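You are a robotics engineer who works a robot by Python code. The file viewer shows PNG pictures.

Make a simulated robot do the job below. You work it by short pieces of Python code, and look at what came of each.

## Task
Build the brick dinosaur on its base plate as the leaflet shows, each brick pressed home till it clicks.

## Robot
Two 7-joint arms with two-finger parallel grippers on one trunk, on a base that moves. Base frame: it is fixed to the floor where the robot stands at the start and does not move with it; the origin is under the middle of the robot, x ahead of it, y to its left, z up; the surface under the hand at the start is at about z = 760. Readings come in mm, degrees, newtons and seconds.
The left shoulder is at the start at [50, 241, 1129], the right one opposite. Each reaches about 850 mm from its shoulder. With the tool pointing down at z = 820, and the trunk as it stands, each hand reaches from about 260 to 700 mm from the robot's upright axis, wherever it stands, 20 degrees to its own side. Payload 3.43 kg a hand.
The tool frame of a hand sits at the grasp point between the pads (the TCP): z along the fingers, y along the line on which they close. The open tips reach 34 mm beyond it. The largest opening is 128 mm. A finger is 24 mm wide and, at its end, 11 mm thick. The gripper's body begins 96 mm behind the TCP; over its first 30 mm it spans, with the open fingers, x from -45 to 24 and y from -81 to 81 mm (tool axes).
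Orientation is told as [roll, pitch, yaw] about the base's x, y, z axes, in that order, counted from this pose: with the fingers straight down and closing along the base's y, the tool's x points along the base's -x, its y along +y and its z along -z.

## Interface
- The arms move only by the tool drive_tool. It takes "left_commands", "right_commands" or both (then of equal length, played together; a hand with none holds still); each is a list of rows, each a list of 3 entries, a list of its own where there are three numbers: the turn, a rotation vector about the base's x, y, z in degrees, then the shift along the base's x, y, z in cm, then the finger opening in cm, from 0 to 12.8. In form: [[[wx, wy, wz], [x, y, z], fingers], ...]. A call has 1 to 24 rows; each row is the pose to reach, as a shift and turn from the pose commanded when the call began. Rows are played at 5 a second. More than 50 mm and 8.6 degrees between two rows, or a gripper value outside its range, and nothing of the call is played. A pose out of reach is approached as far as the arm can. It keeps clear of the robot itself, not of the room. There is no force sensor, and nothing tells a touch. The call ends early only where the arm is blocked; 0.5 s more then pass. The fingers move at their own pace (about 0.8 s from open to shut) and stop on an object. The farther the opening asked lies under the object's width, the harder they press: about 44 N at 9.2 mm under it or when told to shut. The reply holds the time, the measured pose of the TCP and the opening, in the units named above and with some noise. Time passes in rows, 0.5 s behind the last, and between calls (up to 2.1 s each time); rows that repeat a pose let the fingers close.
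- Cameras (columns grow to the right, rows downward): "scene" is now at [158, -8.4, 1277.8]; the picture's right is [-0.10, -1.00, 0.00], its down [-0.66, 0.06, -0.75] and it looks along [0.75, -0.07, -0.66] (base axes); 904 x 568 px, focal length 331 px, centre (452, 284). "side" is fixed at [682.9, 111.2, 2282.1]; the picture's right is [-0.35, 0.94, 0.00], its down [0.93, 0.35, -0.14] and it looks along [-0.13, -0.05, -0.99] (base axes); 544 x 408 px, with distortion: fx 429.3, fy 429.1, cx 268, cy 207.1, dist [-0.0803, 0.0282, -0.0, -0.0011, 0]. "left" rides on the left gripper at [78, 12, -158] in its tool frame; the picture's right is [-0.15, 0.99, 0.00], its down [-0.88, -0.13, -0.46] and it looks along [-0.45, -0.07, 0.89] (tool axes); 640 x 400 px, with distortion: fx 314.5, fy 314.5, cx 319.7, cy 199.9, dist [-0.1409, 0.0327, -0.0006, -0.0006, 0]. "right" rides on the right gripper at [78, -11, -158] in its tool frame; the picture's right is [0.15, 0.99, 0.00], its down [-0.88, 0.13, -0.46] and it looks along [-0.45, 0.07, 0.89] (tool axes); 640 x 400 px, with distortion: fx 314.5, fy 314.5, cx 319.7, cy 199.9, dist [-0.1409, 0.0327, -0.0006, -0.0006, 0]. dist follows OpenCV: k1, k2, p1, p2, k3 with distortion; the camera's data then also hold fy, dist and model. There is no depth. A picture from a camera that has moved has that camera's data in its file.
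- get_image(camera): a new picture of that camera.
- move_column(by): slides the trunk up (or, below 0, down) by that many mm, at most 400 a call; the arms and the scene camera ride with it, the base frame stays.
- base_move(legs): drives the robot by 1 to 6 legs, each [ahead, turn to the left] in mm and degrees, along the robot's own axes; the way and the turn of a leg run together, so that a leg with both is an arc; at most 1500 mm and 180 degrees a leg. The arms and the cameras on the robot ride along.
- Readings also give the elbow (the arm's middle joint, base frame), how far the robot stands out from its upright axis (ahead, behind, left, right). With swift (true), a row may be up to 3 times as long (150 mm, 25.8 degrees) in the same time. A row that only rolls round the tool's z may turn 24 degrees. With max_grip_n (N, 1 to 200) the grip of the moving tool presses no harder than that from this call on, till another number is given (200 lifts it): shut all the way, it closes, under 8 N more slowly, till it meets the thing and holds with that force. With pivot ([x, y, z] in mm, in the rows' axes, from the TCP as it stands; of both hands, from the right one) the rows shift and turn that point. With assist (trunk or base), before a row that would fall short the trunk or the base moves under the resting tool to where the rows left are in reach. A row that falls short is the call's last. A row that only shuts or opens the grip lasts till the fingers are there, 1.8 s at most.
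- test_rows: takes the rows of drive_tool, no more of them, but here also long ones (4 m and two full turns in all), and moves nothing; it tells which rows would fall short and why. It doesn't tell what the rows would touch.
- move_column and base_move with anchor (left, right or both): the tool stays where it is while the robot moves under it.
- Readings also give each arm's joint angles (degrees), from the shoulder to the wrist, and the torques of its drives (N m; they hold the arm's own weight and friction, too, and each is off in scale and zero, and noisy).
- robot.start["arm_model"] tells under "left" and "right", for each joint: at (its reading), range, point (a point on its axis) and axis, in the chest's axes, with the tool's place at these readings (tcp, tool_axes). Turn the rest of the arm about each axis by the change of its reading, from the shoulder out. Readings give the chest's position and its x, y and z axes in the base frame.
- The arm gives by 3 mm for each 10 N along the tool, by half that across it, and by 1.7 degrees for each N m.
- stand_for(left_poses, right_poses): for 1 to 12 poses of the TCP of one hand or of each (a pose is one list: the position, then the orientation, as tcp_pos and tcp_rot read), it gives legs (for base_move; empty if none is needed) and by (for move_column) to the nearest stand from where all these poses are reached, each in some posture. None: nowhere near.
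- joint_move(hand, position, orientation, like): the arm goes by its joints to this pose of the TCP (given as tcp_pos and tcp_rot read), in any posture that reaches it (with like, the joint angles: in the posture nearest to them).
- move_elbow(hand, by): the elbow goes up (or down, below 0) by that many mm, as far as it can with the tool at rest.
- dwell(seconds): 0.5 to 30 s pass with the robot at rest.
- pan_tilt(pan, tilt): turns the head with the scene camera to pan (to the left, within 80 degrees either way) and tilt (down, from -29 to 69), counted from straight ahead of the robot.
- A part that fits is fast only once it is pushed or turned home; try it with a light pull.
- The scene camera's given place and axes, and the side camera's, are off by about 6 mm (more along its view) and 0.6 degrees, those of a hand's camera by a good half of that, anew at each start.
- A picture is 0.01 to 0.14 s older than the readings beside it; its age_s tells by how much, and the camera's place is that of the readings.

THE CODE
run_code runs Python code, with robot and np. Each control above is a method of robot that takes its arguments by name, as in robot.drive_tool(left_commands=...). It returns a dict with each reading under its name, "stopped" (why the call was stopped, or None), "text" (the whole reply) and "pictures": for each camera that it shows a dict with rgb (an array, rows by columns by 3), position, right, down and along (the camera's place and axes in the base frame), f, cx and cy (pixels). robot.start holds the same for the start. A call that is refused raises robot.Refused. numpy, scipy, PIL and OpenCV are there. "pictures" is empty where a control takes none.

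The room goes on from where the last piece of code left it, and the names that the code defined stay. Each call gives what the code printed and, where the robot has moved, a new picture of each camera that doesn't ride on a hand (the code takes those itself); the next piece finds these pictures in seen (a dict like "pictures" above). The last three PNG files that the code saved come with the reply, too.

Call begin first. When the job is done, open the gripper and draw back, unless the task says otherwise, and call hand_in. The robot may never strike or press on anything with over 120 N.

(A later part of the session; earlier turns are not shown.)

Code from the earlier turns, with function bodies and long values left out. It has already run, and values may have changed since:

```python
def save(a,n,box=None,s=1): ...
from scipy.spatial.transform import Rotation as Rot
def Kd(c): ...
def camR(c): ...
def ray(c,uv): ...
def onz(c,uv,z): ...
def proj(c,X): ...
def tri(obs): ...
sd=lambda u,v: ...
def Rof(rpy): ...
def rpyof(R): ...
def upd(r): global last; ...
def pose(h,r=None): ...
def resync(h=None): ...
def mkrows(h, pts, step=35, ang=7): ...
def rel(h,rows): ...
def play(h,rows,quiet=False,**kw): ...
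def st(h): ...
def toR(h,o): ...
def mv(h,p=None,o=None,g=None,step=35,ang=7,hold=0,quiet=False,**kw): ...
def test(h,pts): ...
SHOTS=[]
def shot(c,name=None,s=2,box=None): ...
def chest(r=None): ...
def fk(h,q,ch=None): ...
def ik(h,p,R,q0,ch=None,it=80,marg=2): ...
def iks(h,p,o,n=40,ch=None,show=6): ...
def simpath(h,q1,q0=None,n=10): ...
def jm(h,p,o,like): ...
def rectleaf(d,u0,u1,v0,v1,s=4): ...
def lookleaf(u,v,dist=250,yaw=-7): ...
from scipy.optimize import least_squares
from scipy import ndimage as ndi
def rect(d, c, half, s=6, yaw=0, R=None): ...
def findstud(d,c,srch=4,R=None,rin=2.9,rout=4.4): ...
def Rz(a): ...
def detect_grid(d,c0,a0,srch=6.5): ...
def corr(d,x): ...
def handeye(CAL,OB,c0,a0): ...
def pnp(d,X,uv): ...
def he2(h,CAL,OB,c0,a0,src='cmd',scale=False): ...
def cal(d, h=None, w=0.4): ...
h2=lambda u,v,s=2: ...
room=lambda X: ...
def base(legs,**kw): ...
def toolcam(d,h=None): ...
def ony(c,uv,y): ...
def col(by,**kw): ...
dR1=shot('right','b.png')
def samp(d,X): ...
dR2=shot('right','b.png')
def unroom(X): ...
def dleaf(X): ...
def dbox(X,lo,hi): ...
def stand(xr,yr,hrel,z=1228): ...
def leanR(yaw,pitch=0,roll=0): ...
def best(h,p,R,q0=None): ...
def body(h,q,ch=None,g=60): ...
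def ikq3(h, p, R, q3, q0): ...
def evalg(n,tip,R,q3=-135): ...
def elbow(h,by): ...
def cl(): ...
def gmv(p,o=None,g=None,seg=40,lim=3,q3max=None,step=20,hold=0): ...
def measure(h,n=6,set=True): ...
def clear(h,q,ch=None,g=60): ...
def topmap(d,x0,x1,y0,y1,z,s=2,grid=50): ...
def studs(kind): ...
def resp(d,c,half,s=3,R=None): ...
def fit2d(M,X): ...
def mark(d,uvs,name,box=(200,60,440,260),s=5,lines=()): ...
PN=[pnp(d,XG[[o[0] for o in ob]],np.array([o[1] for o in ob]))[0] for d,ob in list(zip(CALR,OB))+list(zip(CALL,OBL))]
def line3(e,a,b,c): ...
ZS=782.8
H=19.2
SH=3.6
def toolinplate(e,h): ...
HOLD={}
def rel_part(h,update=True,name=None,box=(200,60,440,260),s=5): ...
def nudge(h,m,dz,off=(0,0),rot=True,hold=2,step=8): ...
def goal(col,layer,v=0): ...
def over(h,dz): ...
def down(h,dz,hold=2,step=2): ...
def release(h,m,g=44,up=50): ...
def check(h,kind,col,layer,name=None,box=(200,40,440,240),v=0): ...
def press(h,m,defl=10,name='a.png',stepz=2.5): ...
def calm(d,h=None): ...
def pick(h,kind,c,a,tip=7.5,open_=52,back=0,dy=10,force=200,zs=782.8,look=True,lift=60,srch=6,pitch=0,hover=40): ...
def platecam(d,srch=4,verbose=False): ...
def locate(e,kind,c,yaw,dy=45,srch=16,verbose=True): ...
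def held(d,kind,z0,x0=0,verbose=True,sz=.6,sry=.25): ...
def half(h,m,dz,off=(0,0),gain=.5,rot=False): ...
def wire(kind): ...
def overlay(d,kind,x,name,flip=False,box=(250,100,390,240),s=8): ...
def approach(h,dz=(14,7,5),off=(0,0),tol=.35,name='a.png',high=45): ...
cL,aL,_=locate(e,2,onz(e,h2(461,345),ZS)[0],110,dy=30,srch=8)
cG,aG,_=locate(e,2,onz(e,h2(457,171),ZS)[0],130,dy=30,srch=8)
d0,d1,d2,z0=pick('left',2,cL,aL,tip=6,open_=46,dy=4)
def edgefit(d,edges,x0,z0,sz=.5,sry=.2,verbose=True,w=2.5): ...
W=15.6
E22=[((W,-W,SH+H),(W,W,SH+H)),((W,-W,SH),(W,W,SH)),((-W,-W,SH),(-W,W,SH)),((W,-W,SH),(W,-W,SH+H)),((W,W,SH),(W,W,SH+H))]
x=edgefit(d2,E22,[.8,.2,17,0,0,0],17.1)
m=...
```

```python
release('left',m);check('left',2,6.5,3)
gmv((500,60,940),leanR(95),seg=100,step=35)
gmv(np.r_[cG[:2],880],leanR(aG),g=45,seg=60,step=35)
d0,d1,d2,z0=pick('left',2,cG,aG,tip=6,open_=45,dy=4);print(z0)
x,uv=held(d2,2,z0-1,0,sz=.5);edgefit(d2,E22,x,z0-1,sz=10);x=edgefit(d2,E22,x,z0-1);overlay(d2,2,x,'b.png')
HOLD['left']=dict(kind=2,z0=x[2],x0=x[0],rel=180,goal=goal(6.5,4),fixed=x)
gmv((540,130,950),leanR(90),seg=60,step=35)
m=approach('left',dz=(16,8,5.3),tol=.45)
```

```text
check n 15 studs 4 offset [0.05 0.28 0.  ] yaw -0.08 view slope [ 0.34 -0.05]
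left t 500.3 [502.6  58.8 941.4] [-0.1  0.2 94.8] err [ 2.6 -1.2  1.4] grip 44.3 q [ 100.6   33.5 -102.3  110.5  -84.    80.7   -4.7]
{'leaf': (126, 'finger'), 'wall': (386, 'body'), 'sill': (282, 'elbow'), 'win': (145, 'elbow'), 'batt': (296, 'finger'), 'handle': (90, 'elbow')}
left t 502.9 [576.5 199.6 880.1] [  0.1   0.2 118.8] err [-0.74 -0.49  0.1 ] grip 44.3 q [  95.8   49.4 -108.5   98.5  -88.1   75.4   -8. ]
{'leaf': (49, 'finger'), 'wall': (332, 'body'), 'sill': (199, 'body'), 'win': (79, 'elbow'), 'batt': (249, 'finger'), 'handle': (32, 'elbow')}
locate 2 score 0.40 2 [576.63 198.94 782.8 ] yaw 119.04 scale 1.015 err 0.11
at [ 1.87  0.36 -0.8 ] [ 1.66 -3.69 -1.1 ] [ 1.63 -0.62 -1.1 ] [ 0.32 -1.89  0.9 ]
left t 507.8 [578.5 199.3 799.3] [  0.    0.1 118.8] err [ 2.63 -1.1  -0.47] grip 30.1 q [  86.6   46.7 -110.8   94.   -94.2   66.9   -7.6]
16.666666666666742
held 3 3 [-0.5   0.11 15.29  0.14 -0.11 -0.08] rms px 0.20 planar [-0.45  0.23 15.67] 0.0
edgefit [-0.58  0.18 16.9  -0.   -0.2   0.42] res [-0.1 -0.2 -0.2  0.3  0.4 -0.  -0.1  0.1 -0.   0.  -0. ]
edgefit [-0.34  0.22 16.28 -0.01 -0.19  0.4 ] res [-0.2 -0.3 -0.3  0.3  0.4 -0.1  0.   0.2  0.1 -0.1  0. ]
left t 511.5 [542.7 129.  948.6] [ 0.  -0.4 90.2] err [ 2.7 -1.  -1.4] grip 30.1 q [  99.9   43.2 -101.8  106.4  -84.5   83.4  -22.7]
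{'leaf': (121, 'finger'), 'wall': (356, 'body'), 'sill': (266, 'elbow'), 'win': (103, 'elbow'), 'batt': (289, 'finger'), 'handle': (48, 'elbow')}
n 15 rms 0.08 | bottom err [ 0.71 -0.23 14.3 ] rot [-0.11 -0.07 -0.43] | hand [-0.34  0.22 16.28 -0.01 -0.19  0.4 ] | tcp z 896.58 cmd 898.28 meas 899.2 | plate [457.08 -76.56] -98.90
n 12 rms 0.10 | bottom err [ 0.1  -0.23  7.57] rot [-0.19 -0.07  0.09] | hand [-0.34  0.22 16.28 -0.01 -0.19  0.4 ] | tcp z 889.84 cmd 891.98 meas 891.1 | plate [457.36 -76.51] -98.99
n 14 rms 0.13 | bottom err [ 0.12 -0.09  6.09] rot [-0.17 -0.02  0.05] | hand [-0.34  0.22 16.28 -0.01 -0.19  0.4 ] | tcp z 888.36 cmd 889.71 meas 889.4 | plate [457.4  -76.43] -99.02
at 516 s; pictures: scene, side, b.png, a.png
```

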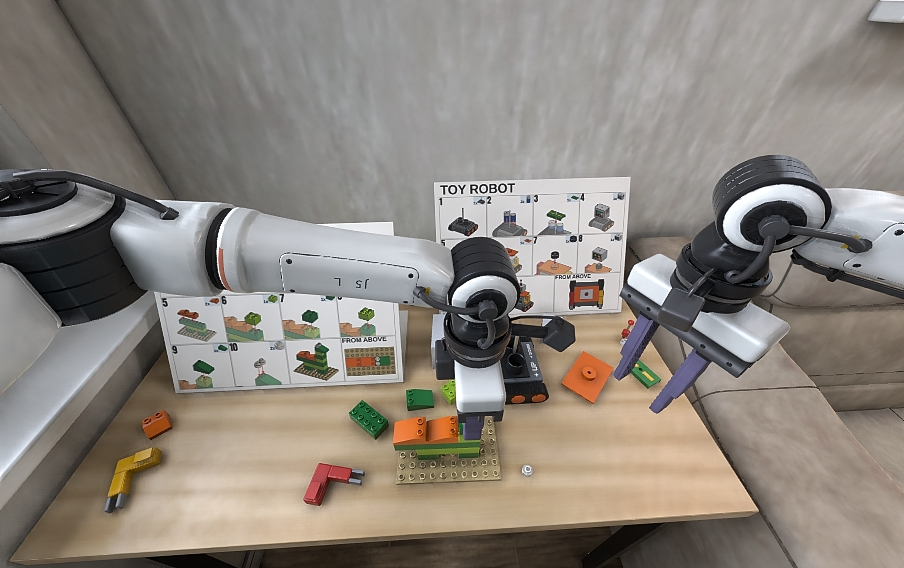

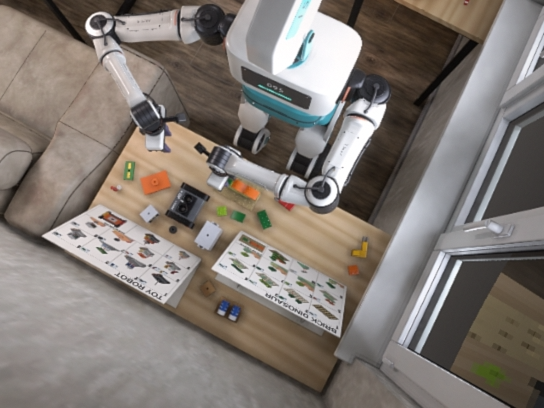

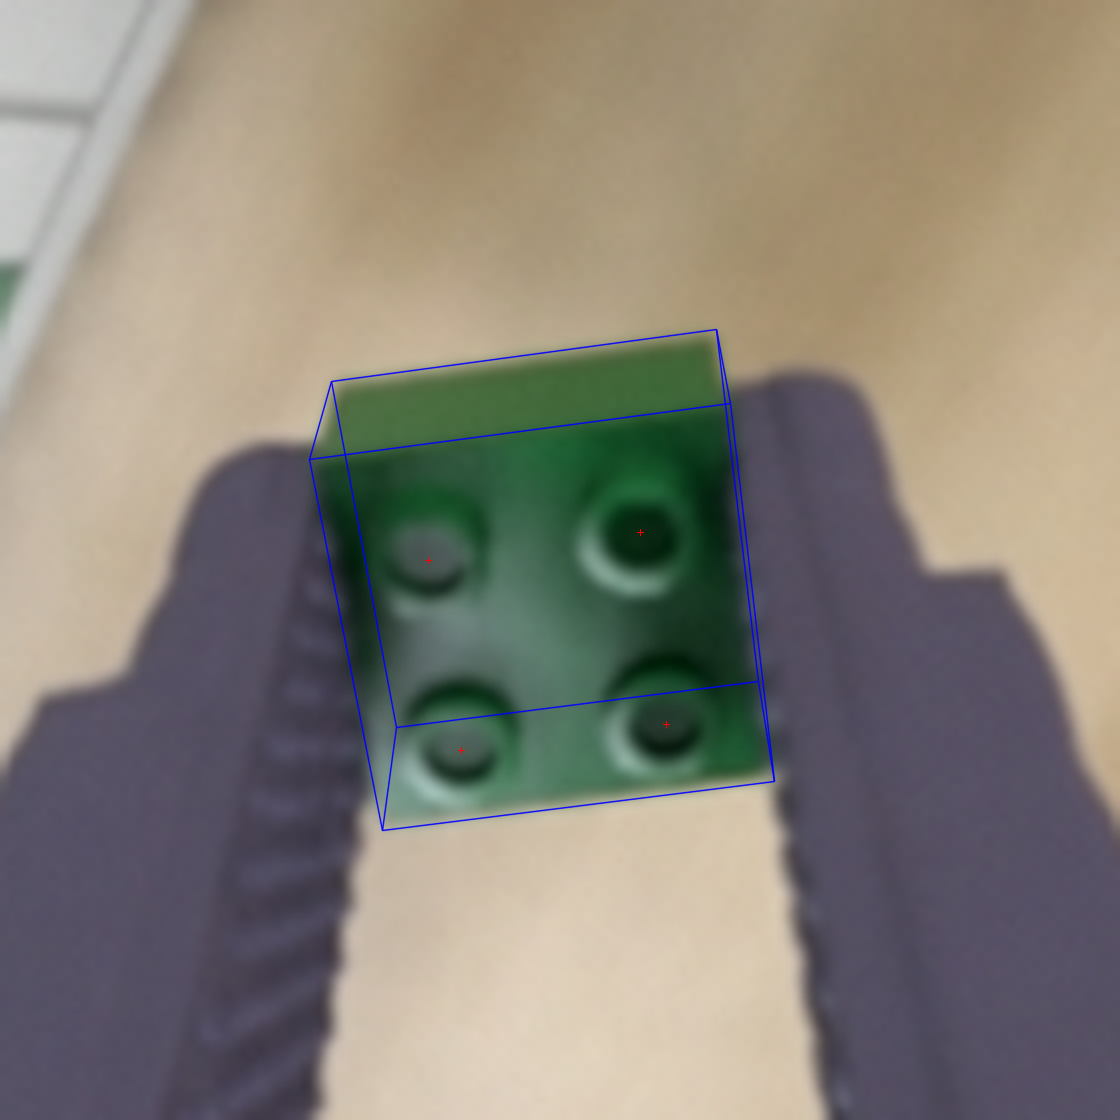

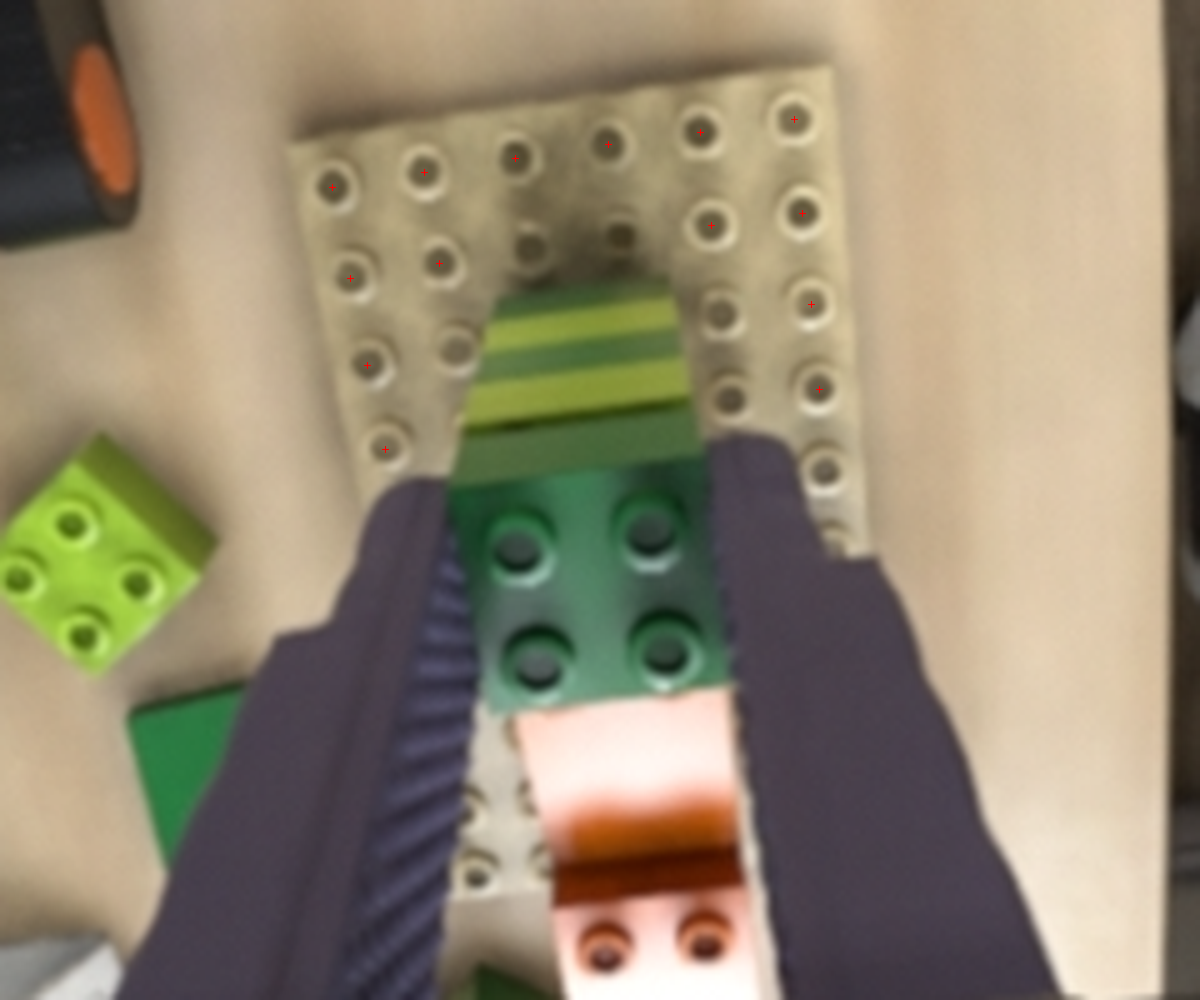

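```python
down('left',1.8);m=rel_part('left')
if np.abs(m['err'][:2]).max()>.6: half('left',m,4.4,gain=.55);m=rel_part('left')
if np.abs(m['err'][:2]).max()<.7: m=press('left',m,defl=10)
```

```text
n 13 rms 0.07 | bottom err [ 0.26 -0.31  4.25] rot [-0.05  0.01  0.07] | hand [-0.34  0.22 16.28 -0.01 -0.19  0.4 ] | tcp z 886.53 cmd 887.91 meas 888.6 | plate [457.66 -76.32] -99.04
n 13 rms 0.14 | bottom err [0.22 0.16 2.62] rot [-0.05  0.01  0.09] | hand [-0.34  0.22 16.28 -0.01 -0.19  0.4 ] | tcp z 884.89 cmd 885.41 meas 885.4 | plate [457.2  -76.29] -99.06
n 15 rms 0.12 | bottom err [0.25 0.15 2.54] rot [-0.03  0.05  0.1 ] | hand [-0.34  0.22 16.28 -0.01 -0.19  0.4 ] | tcp z 884.81 cmd 882.91 meas 885.2 | plate [457.22 -76.26] -99.06
n 13 rms 0.14 | bottom err [0.23 0.13 2.13] rot [0.03 0.04 0.12] | hand [-0.34  0.22 16.28 -0.01 -0.19  0.4 ] | tcp z 884.41 cmd 880.41 meas 884.9 | plate [457.26 -76.29] -99.09
n 13 rms 0.14 | bottom err [ 0.21  0.17 -0.25] rot [0.02 0.02 0.09] | hand [-0.34  0.22 16.28 -0.01 -0.19  0.4 ] | tcp z 882.03 cmd 877.91 meas 882.8 | plate [457.19 -76.29] -99.05
n 13 rms 0.12 | bottom err [ 0.35  0.21 -0.5 ] rot [-0.    0.11  0.1 ] | hand [-0.34  0.22 16.28 -0.01 -0.19  0.4 ] | tcp z 881.78 cmd 875.41 meas 882.5 | plate [457.18 -76.15] -99.06
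n 15 rms 0.10 | bottom err [ 0.45  0.16 -0.45] rot [0.04 0.18 0.08] | hand [-0.34  0.22 16.28 -0.01 -0.19  0.4 ] | tcp z 881.83 cmd 872.96 meas 882.5 | plate [457.24 -76.05] -99.05
deflection 10.3 [ 5.83 -0.64  1.13 -1.39 -0.37 -0.87  0.05]
at 522 s; pictures: scene, side, a.png
```

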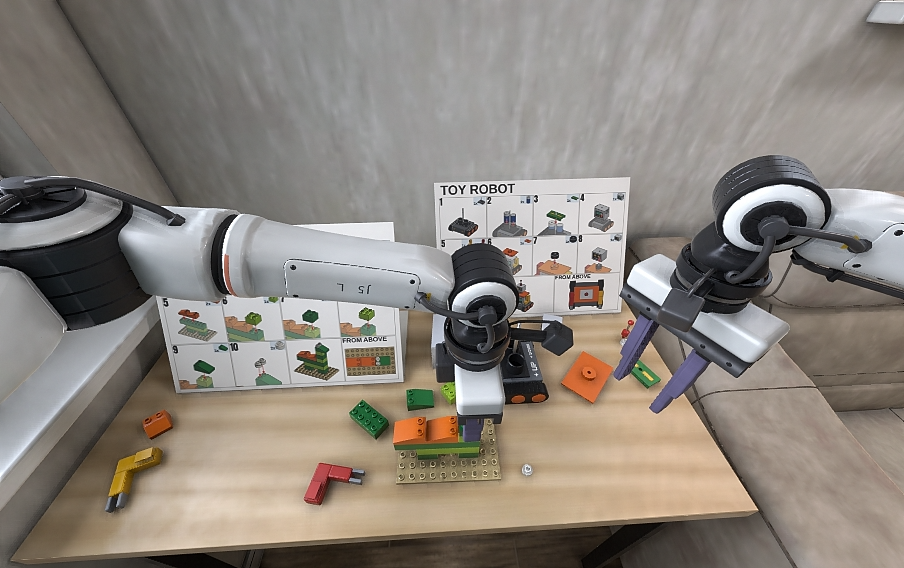

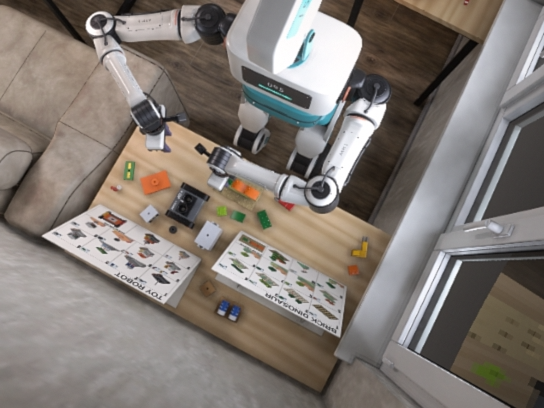

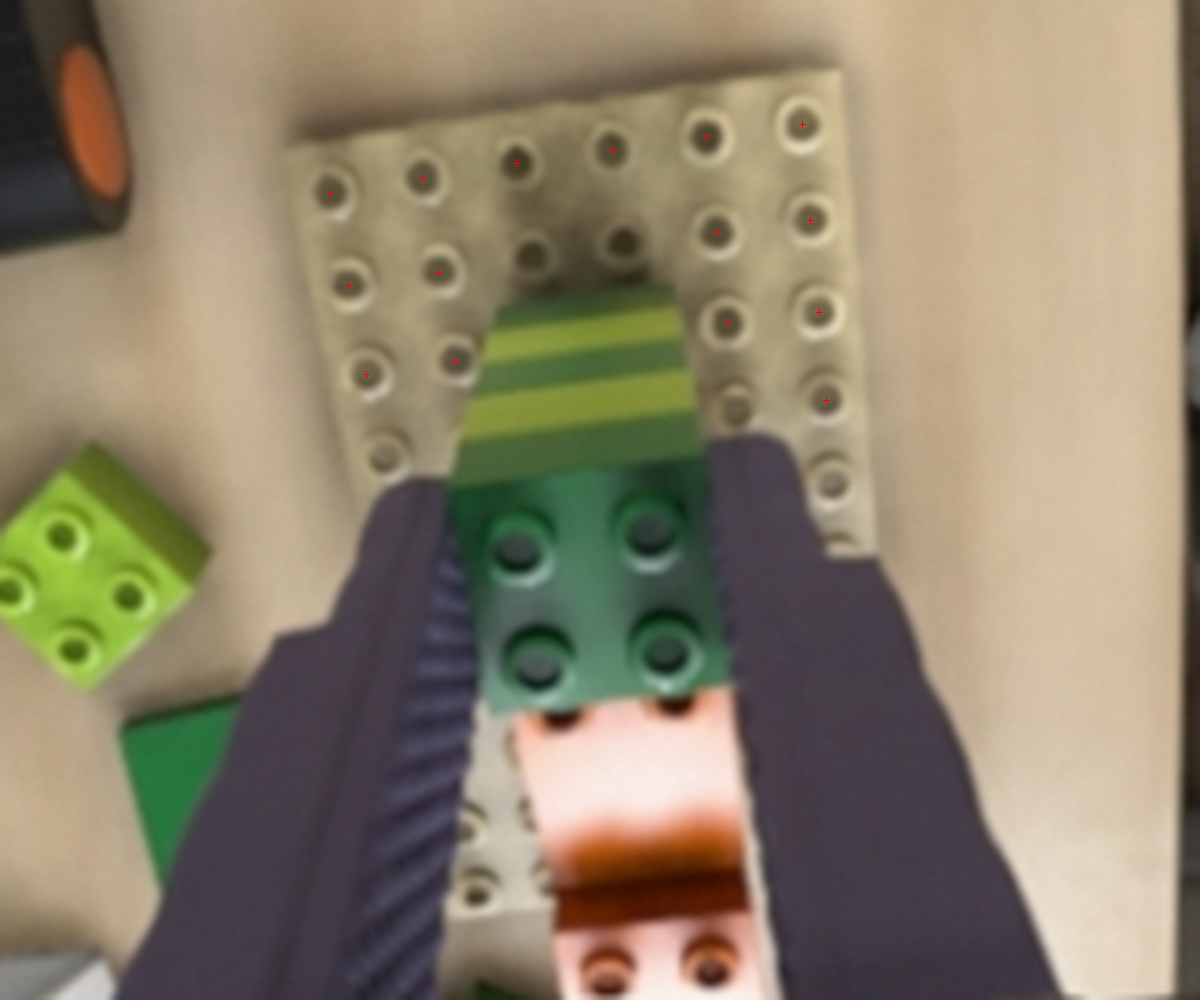

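```python
release('left',m);check('left',2,6.5,4)
print('rod',tri([(cal(dR1),h2(137,427)),(cal(dR2),h2(224,226))]))
eA,eB=PN[3],PN[18+3]
print('box top corners',tri([(eA,h2(1128,394)),(eB,h2(195,512))]),tri([(eA,h2(1051,537)),(eB,h2(130,366))]))
print('socket',tri([(eA,h2(1049,402)),(eB,h2(232,430))]),tri([(eA,h2(1017,455)),(eB,h2(208,377))]))
print('socket top',tri([(eA,h2(1090,445)),(eB,h2(180,465))]),tri([(eA,h2(1058,500)),(eB,h2(156,410))]))
gmv((520,-40,960),leanR(82),seg=100,step=35);gmv((553,-70,930),leanR(82),hold=2)
d=shot('left','a.png')
```

```text
check n 15 studs 4 offset [-0.05  0.52  0.  ] yaw -0.11 view slope [ 0.34 -0.05]
rod (array([ 579.3 , -220.77,  900.25]), [np.float64(0.7741760721310696), np.float64(1.0486993687615491)])
box top corners (array([618.01, -74.85, 827.08]), [np.float64(2.61895327516393), np.float64(2.3235180221049143)]) (array([ 608.65, -128.25,  826.85]), [np.float64(1.2965503163168728), np.float64(1.4563355471022286)])
socket (array([609.96, -90.33, 801.74]), [np.float64(0.014035863892502625), np.float64(0.01340202015798401)]) (array([ 604.86, -111.7 ,  802.54]), [np.float64(0.9441772708333285), np.float64(0.9843411265977391)])
socket top (array([611.34, -92.81, 827.12]), [np.float64(2.10639385130092), np.float64(2.031098512645914)]) (array([ 606.33, -112.94,  827.99]), [np.float64(1.1335362695587703), np.float64(1.197038914170031)])
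left t 527.8 [520.9 -40.8 960.4] [ 0.  0. 82.] err [ 0.9 -0.8  0.4] grip 44.5 q [ 99.   14.9 -98.   93.  -81.5  83.9 -16. ]
{'leaf': (110, 'finger'), 'wall': (358, 'body'), 'sill': (326, 'elbow'), 'win': (237, 'elbow'), 'batt': (278, 'finger'), 'handle': (184, 'elbow')}
left t 529.5 [554.2 -71.8 929. ] [ 0.  -0.1 82. ] err [ 1.2 -1.8 -1. ] grip 44.5 q [  95.     7.4 -100.3   79.6  -83.3   81.5  -21.8]
{'leaf': (75, 'finger'), 'wall': (319, 'body'), 'sill': (335, 'elbow'), 'win': (278, 'elbow'), 'batt': (241, 'finger'), 'handle': (227, 'elbow')}
at 530 s; pictures: scene, side, a.png
```

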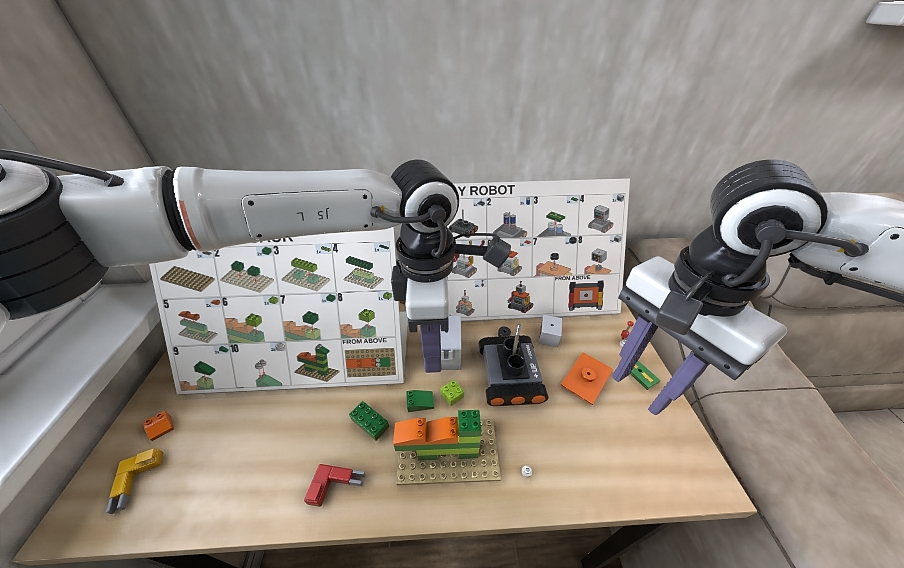

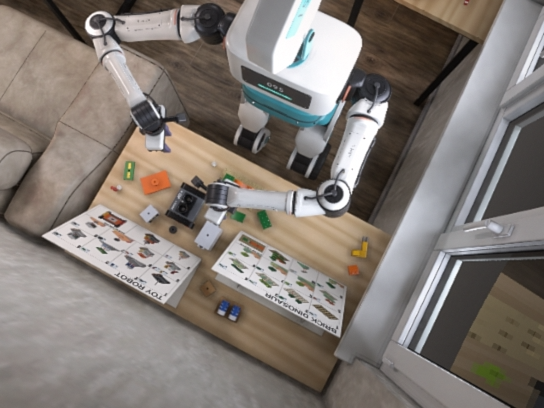

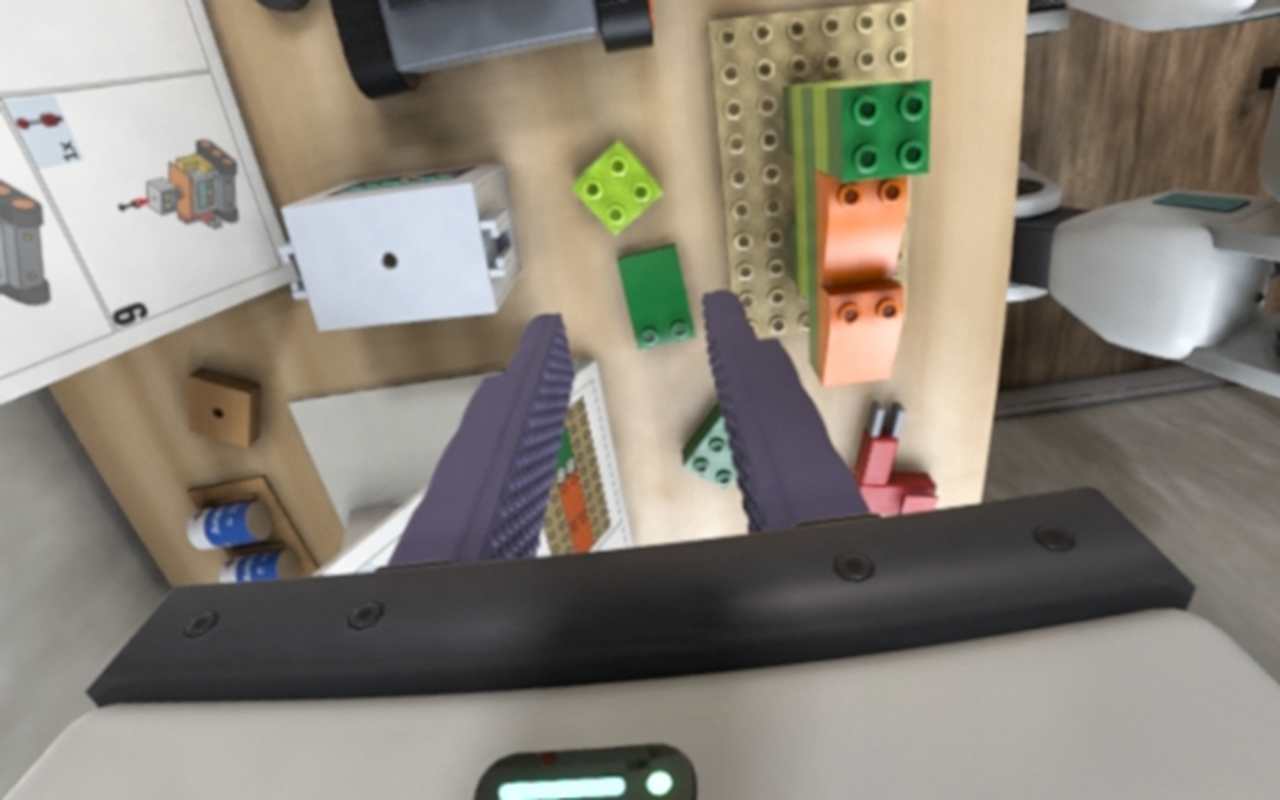

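```python
r=test('left',[((555.5,-103,900),leanR(115.4)),((555.5,-103,800),leanR(115.4))]);assert 'every row' in r['text']
mv('left',(555.5,-103,900),leanR(115.4),g=42)
d0,d1,d2,z0=pick('left',2,np.array([555.5,-103]),115.4,tip=6,open_=42,dy=4,hover=75,lift=90);print(z0)
try:
    e=platecam(d1);pt,Rt=toolinplate(e,'left');print('n',e['n'],'z0 by plate',pt[2]-12.8,rpyof(Rt))
except Exception as ex: print(ex)
x,uv=held(d2,2,z0-1,0,sz=.5);edgefit(d2,E22,x,z0-1,sz=10);x=edgefit(d2,E22,x,z0-1);overlay(d2,2,x,'b.png')
HOLD['left']=dict(kind=2,z0=x[2],x0=x[0],rel=180,goal=goal(6.5,5),fixed=x)
m=approach('left',dz=(16,8,5.3),tol=.45)
```

```text
every row is in reach
left t 531.1 [ 556.6 -105.2  898.9] [ -0.3   0.  115.5] err [ 1.1 -2.2 -1.1] grip 42.5 q [  92.2    0.7 -102.4   71.9  -84.3   79.    11. ]
locate 2 score 0.76 4 [ 554.85 -102.98  782.8 ] yaw 115.39 scale 1.001 err 0.08
at [-0.15  0.48  1.3 ] [-1.5 -0.3 -2.5] [-0.45 -0.62 -1.4 ] [ 0.77 -0.07 -1.85]
left t 535.9 [ 554.7 -102.5  801.3] [ -0.2   0.  115.4] err [ 0.21  0.23 -0.4 ] grip 30.1 q [  82.2   -1.8 -107.9   65.8  -90.2   70.8    9.3]
18.066666666666833
n 16 z0 by plate 16.622646334101017 [  -0.29   -0.09 -145.74]
held 4 4 [ 0.5   0.06 17.03 -0.03 -0.06  0.29] rms px 0.08 planar [ 0.49  0.06 17.07] 0.36
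edgefit [ 1.    0.24 17.03 -0.   -0.19  0.08] res [-0.1 -0.1 -0.2  0.1  0.9  0.1 -0.3  0.4 -0.1  0.  -0. ]
edgefit [ 0.99  0.23 17.06 -0.   -0.19  0.08] res [-0.1 -0.1 -0.2  0.1  0.9  0.1 -0.3  0.4 -0.1  0.  -0. ]
n 14 rms 0.08 | bottom err [-1.68 -0.73 13.75] rot [ 0.06  0.2  -0.17] | hand [ 0.99  0.23 17.06 -0.   -0.19  0.08] | tcp z 916.00 cmd 918.26 meas 917.5 | plate [457.86 -77.98] -98.95
n 15 rms 0.10 | bottom err [-0.99  0.1   8.36] rot [ 0.09 -0.37 -0.15] | hand [ 0.99  0.23 17.06 -0.   -0.19  0.08] | tcp z 910.60 cmd 912.51 meas 912.2 | plate [457.53 -78.97] -98.80
n 14 rms 0.08 | bottom err [1.59 0.02 5.64] rot [-0.03  0.29 -0.17] | hand [ 0.99  0.23 17.06 -0.   -0.19  0.08] | tcp z 907.90 cmd 909.45 meas 907.8 | plate [457.75 -77.05] -98.67
n 13 rms 0.11 | bottom err [0.59 0.06 5.62] rot [ 0.09  0.27 -0.17] | hand [ 0.99  0.23 17.06 -0.   -0.19  0.08] | tcp z 907.87 cmd 909.11 meas 908.3 | plate [457.69 -77.17] -98.67
n 16 rms 0.11 | bottom err [ 0.6  -0.17  5.53] rot [ 0.21  0.29 -0.18] | hand [ 0.99  0.23 17.06 -0.   -0.19  0.08] | tcp z 907.79 cmd 908.80 meas 908.3 | plate [457.95 -76.87] -98.67
n 14 rms 0.12 | bottom err [ 0.28 -0.22  4.32] rot [ 0.23  0.14 -0.19] | hand [ 0.99  0.23 17.06 -0.   -0.19  0.08] | tcp z 906.57 cmd 908.56 meas 908.1 | plate [458.08 -76.9 ] -98.66
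at 544 s; pictures: scene, side, b.png, a.png
```

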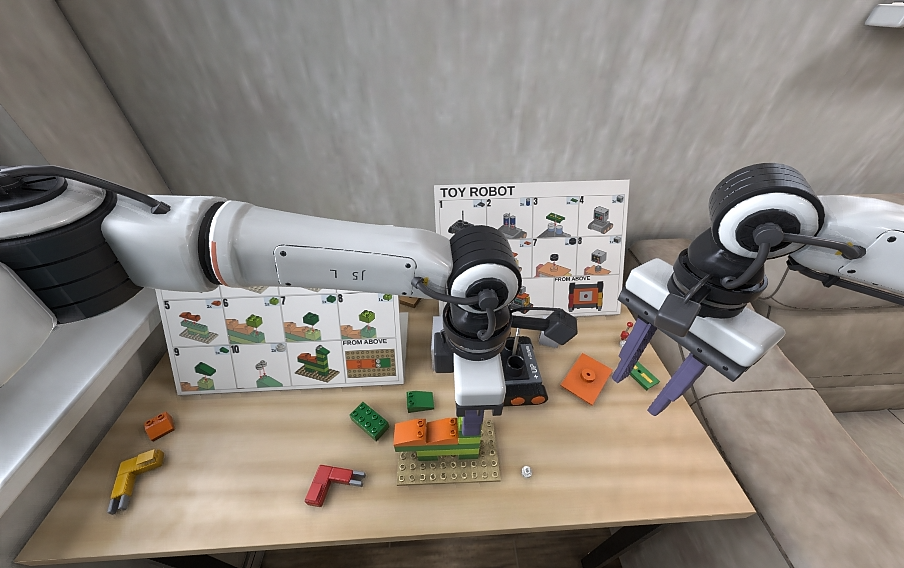

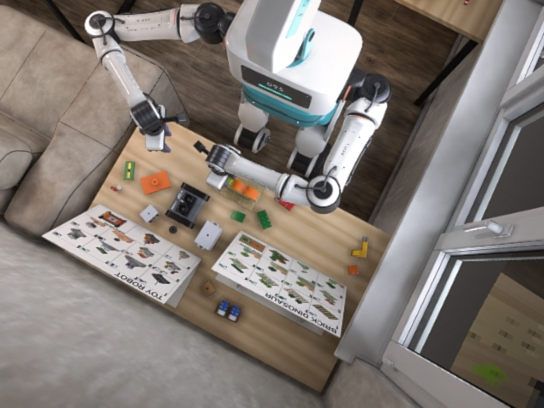

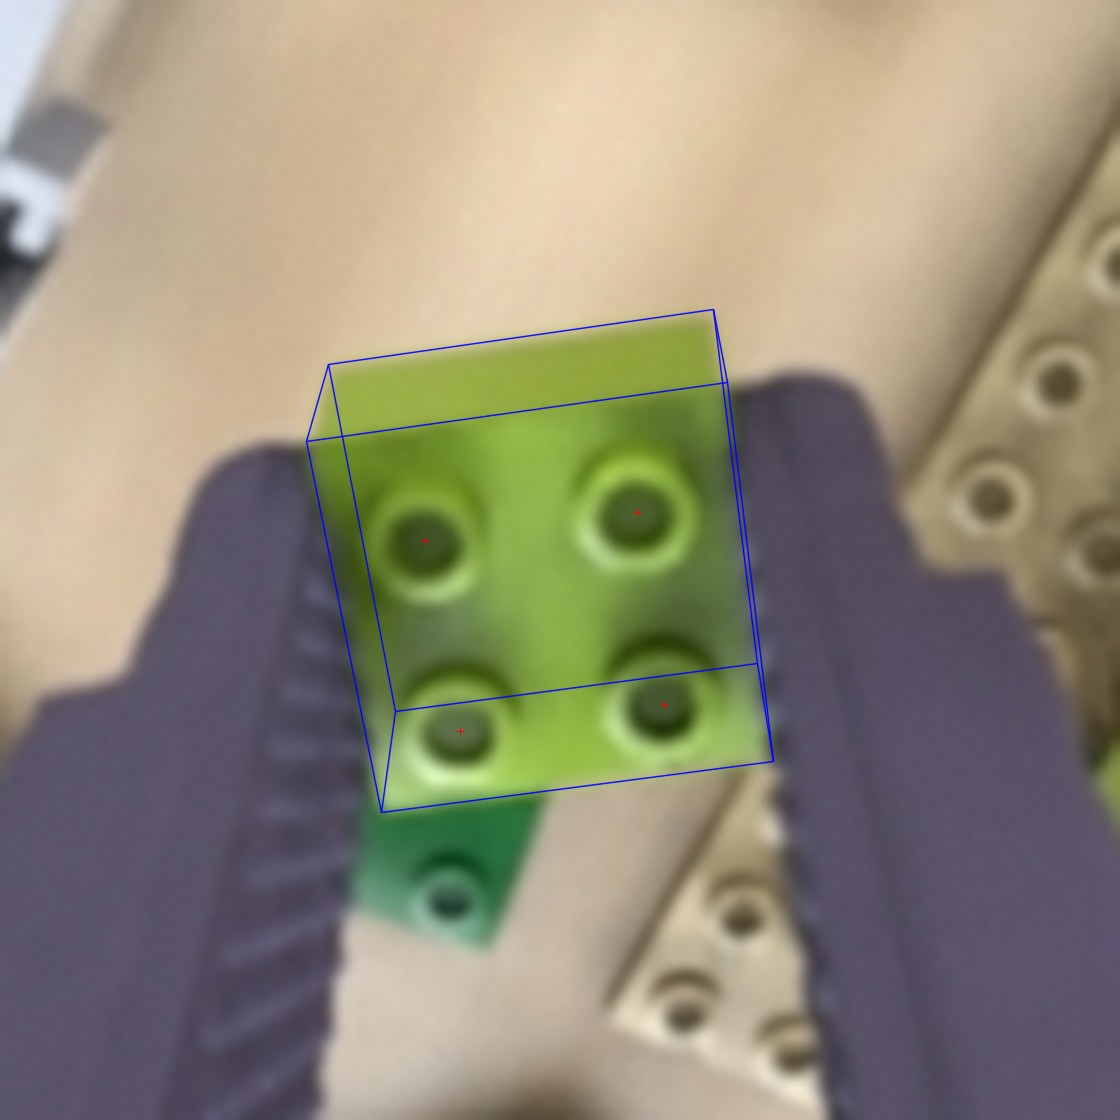

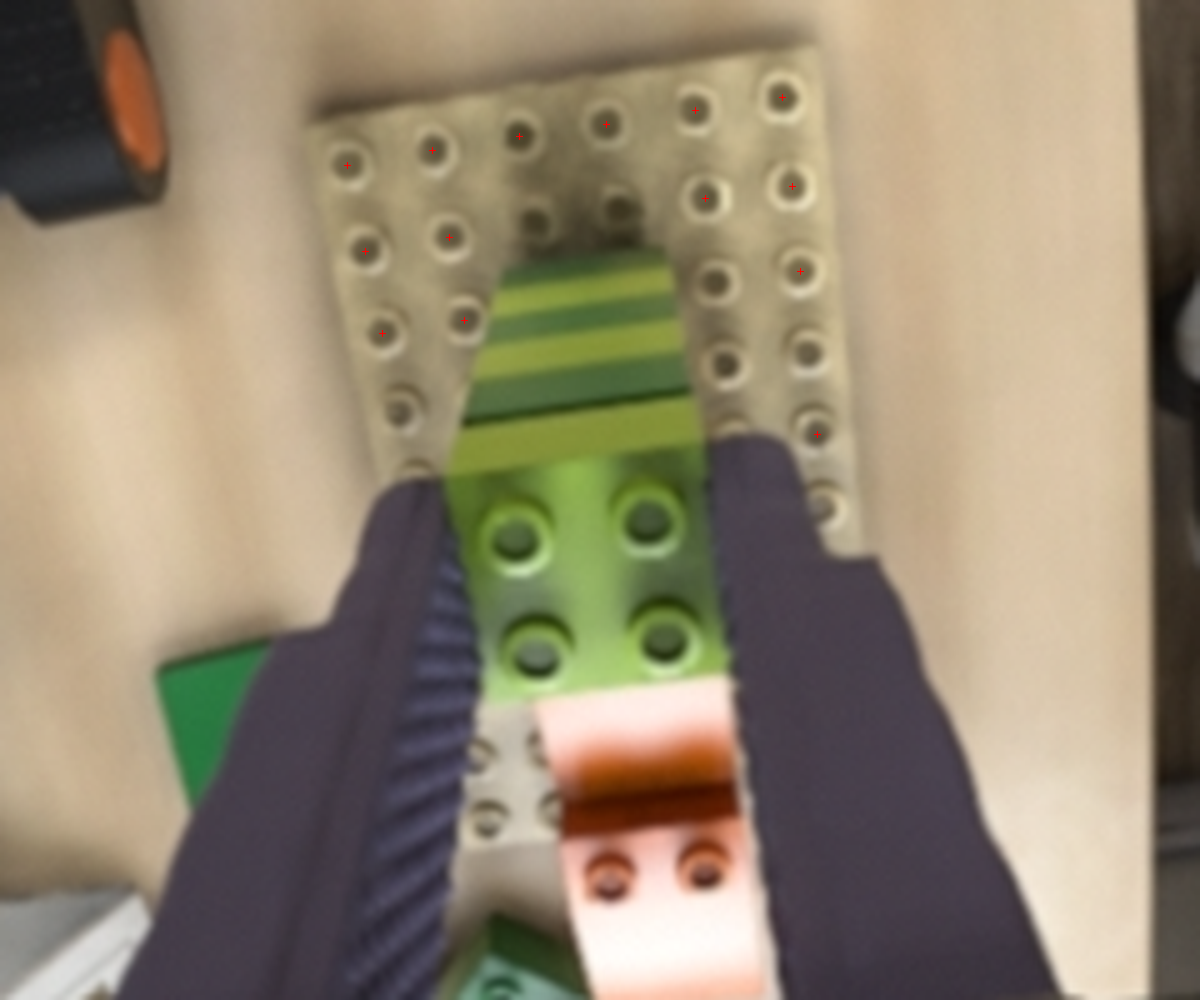

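```python
m=press('left',m,defl=10)
```

```text
n 16 rms 0.09 | bottom err [0.34 0.24 3.23] rot [ 0.07  0.25 -0.03] | hand [ 0.99  0.23 17.06 -0.   -0.19  0.08] | tcp z 905.49 cmd 906.06 meas 906.1 | plate [457.72 -76.77] -98.82
n 15 rms 0.11 | bottom err [0.42 0.32 2.63] rot [0.11 0.26 0.  ] | hand [ 0.99  0.23 17.06 -0.   -0.19  0.08] | tcp z 904.88 cmd 903.56 meas 905.7 | plate [457.67 -76.68] -98.85
n 14 rms 0.10 | bottom err [0.34 0.36 2.21] rot [ 0.12  0.26 -0.  ] | hand [ 0.99  0.23 17.06 -0.   -0.19  0.08] | tcp z 904.46 cmd 901.06 meas 904.7 | plate [457.62 -76.75] -98.84
n 15 rms 0.10 | bottom err [0.26 0.49 0.43] rot [0.08 0.16 0.  ] | hand [ 0.99  0.23 17.06 -0.   -0.19  0.08] | tcp z 902.69 cmd 898.56 meas 904.8 | plate [457.48 -76.82] -98.85
n 14 rms 0.12 | bottom err [ 0.27  0.52 -0.55] rot [ 0.02  0.19 -0.01] | hand [ 0.99  0.23 17.06 -0.   -0.19  0.08] | tcp z 901.71 cmd 896.06 meas 903.2 | plate [457.44 -76.8 ] -98.84
n 13 rms 0.11 | bottom err [ 0.35  0.5  -0.47] rot [ 0.05  0.24 -0.01] | hand [ 0.99  0.23 17.06 -0.   -0.19  0.08] | tcp z 901.79 cmd 893.56 meas 903.2 | plate [457.47 -76.73] -98.84
deflection 10.2 [ 6.25 -0.46  0.58 -1.12 -0.23 -0.18  0.06]
at 550 s; pictures: scene, side, a.png
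```

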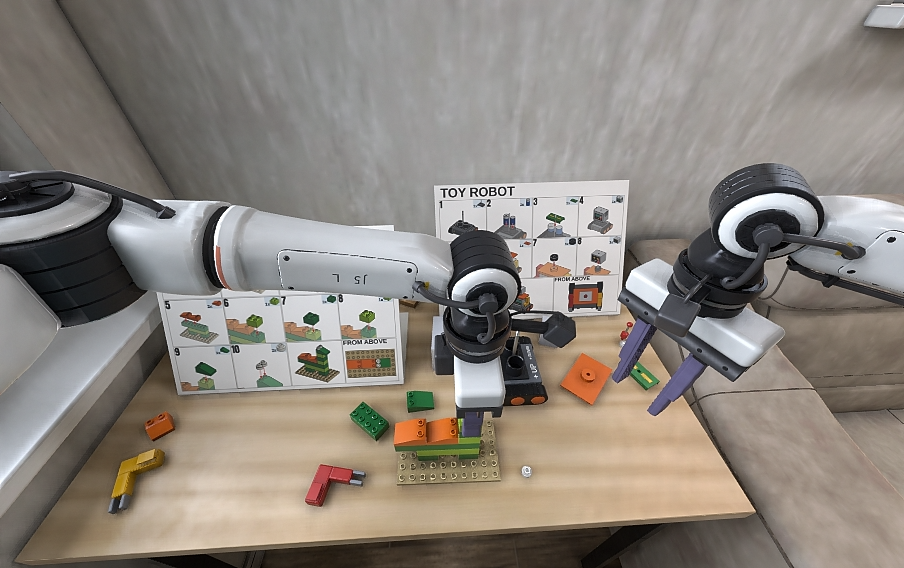

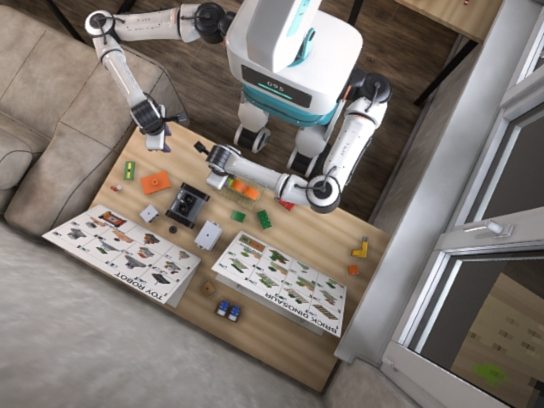

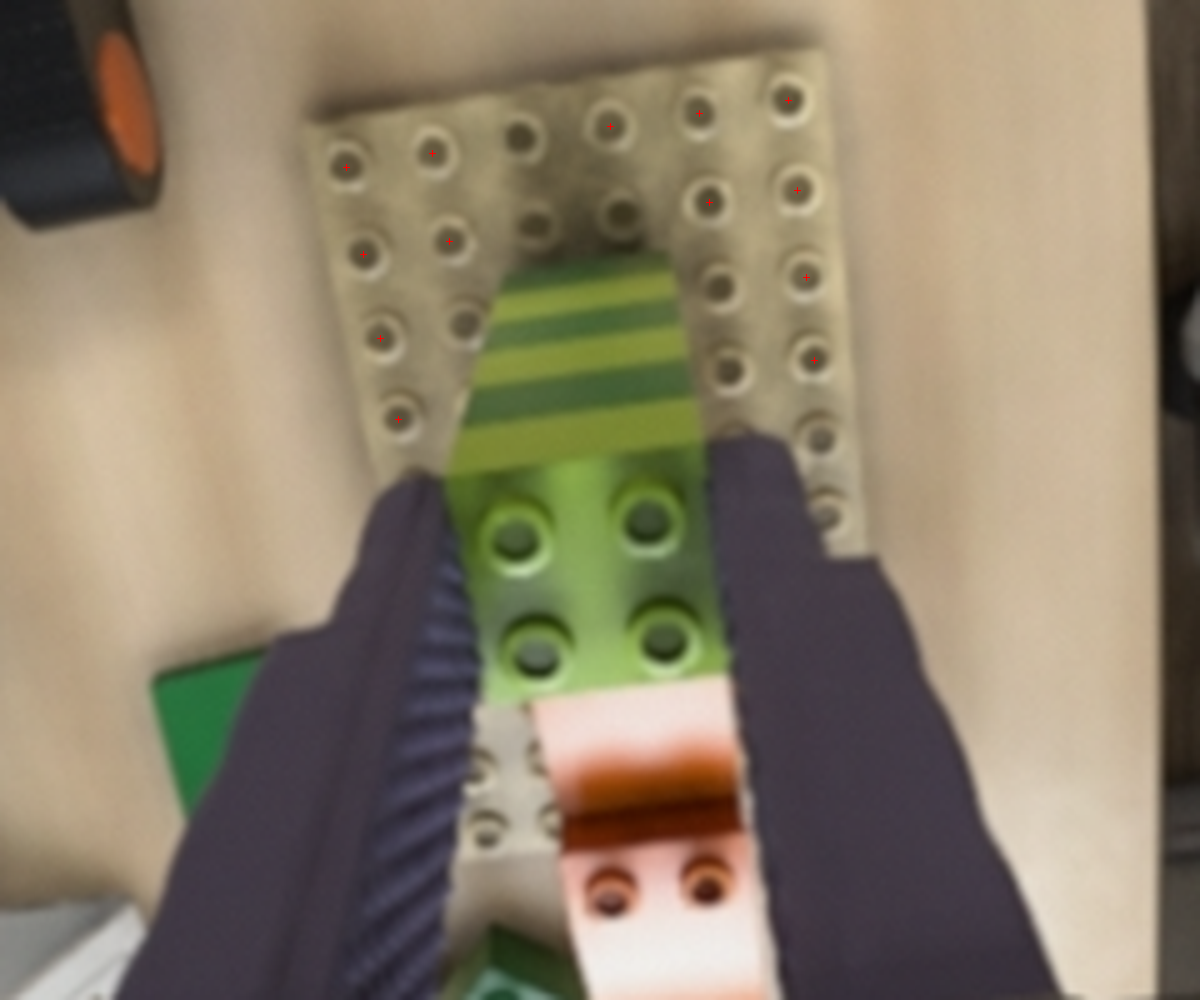

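```python
release('left',m);check('left',2,6.5,5)
gmv((500,60,990),leanR(80),seg=100,step=35);gmv((520,210,1000),leanR(80),seg=60,step=35)
r=test('right',[((480,-200,990),leanR(-92)),((553,-42,960),leanR(-92)),((553,-42,799),leanR(-92))]);assert 'every row' in r['text']
mv('right',(480,-200,990),leanR(-92),quiet=True);mv('right',(553,-42,970),leanR(-92),g=46,quiet=True);mv('right',(553,-42,860),leanR(-92),hold=2)
d=shot('right','a.png');c,a,ob=locate(calm(d),'slope',np.array([553,-29,ZS]),-92,dy=8,srch=6)
```

```text
check n 12 studs 4 offset [-0.06  0.49  0.  ] yaw 0.04 view slope [ 0.34 -0.05]
left t 555.4 [501.8  58.2 992.3] [ 0.2  0.2 80.1] err [ 1.8 -1.8  2.3] grip 44.4 q [102.1  34.  -96.3 109.7 -80.2  87.  -20.1]
{'leaf': (150, 'finger'), 'wall': (388, 'body'), 'sill': (298, 'elbow'), 'win': (144, 'elbow'), 'batt': (312, 'finger'), 'handle': (89, 'elbow')}
left t 558.1 [ 519.9  208.8 1000.6] [ 0.1  0.2 80.1] err [-0.1 -1.2  0.6] grip 44.4 q [104.1  58.8 -97.2 113.3 -81.2  91.6 -40.7]
{'leaf': (156, 'finger'), 'wall': (391, 'body'), 'sill': (247, 'finger'), 'win': (50, 'elbow'), 'batt': (326, 'finger'), 'handle': (8, 'elbow')}
every row is in reach
right t 563.0 [553.2 -43.3 859.5] [ -0.1   0.  -92. ] err [ 0.2 -1.3 -0.5] grip 45.7 q [  74.8    6.9  -87.2   76.9 -104.9   87.6  -23.1]
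locate slope score 0.81 2 [553.31 -27.13 782.8 ] yaw -91.90 scale 1.006 err 0.05
at 563 s; pictures: scene, side, a.png
```

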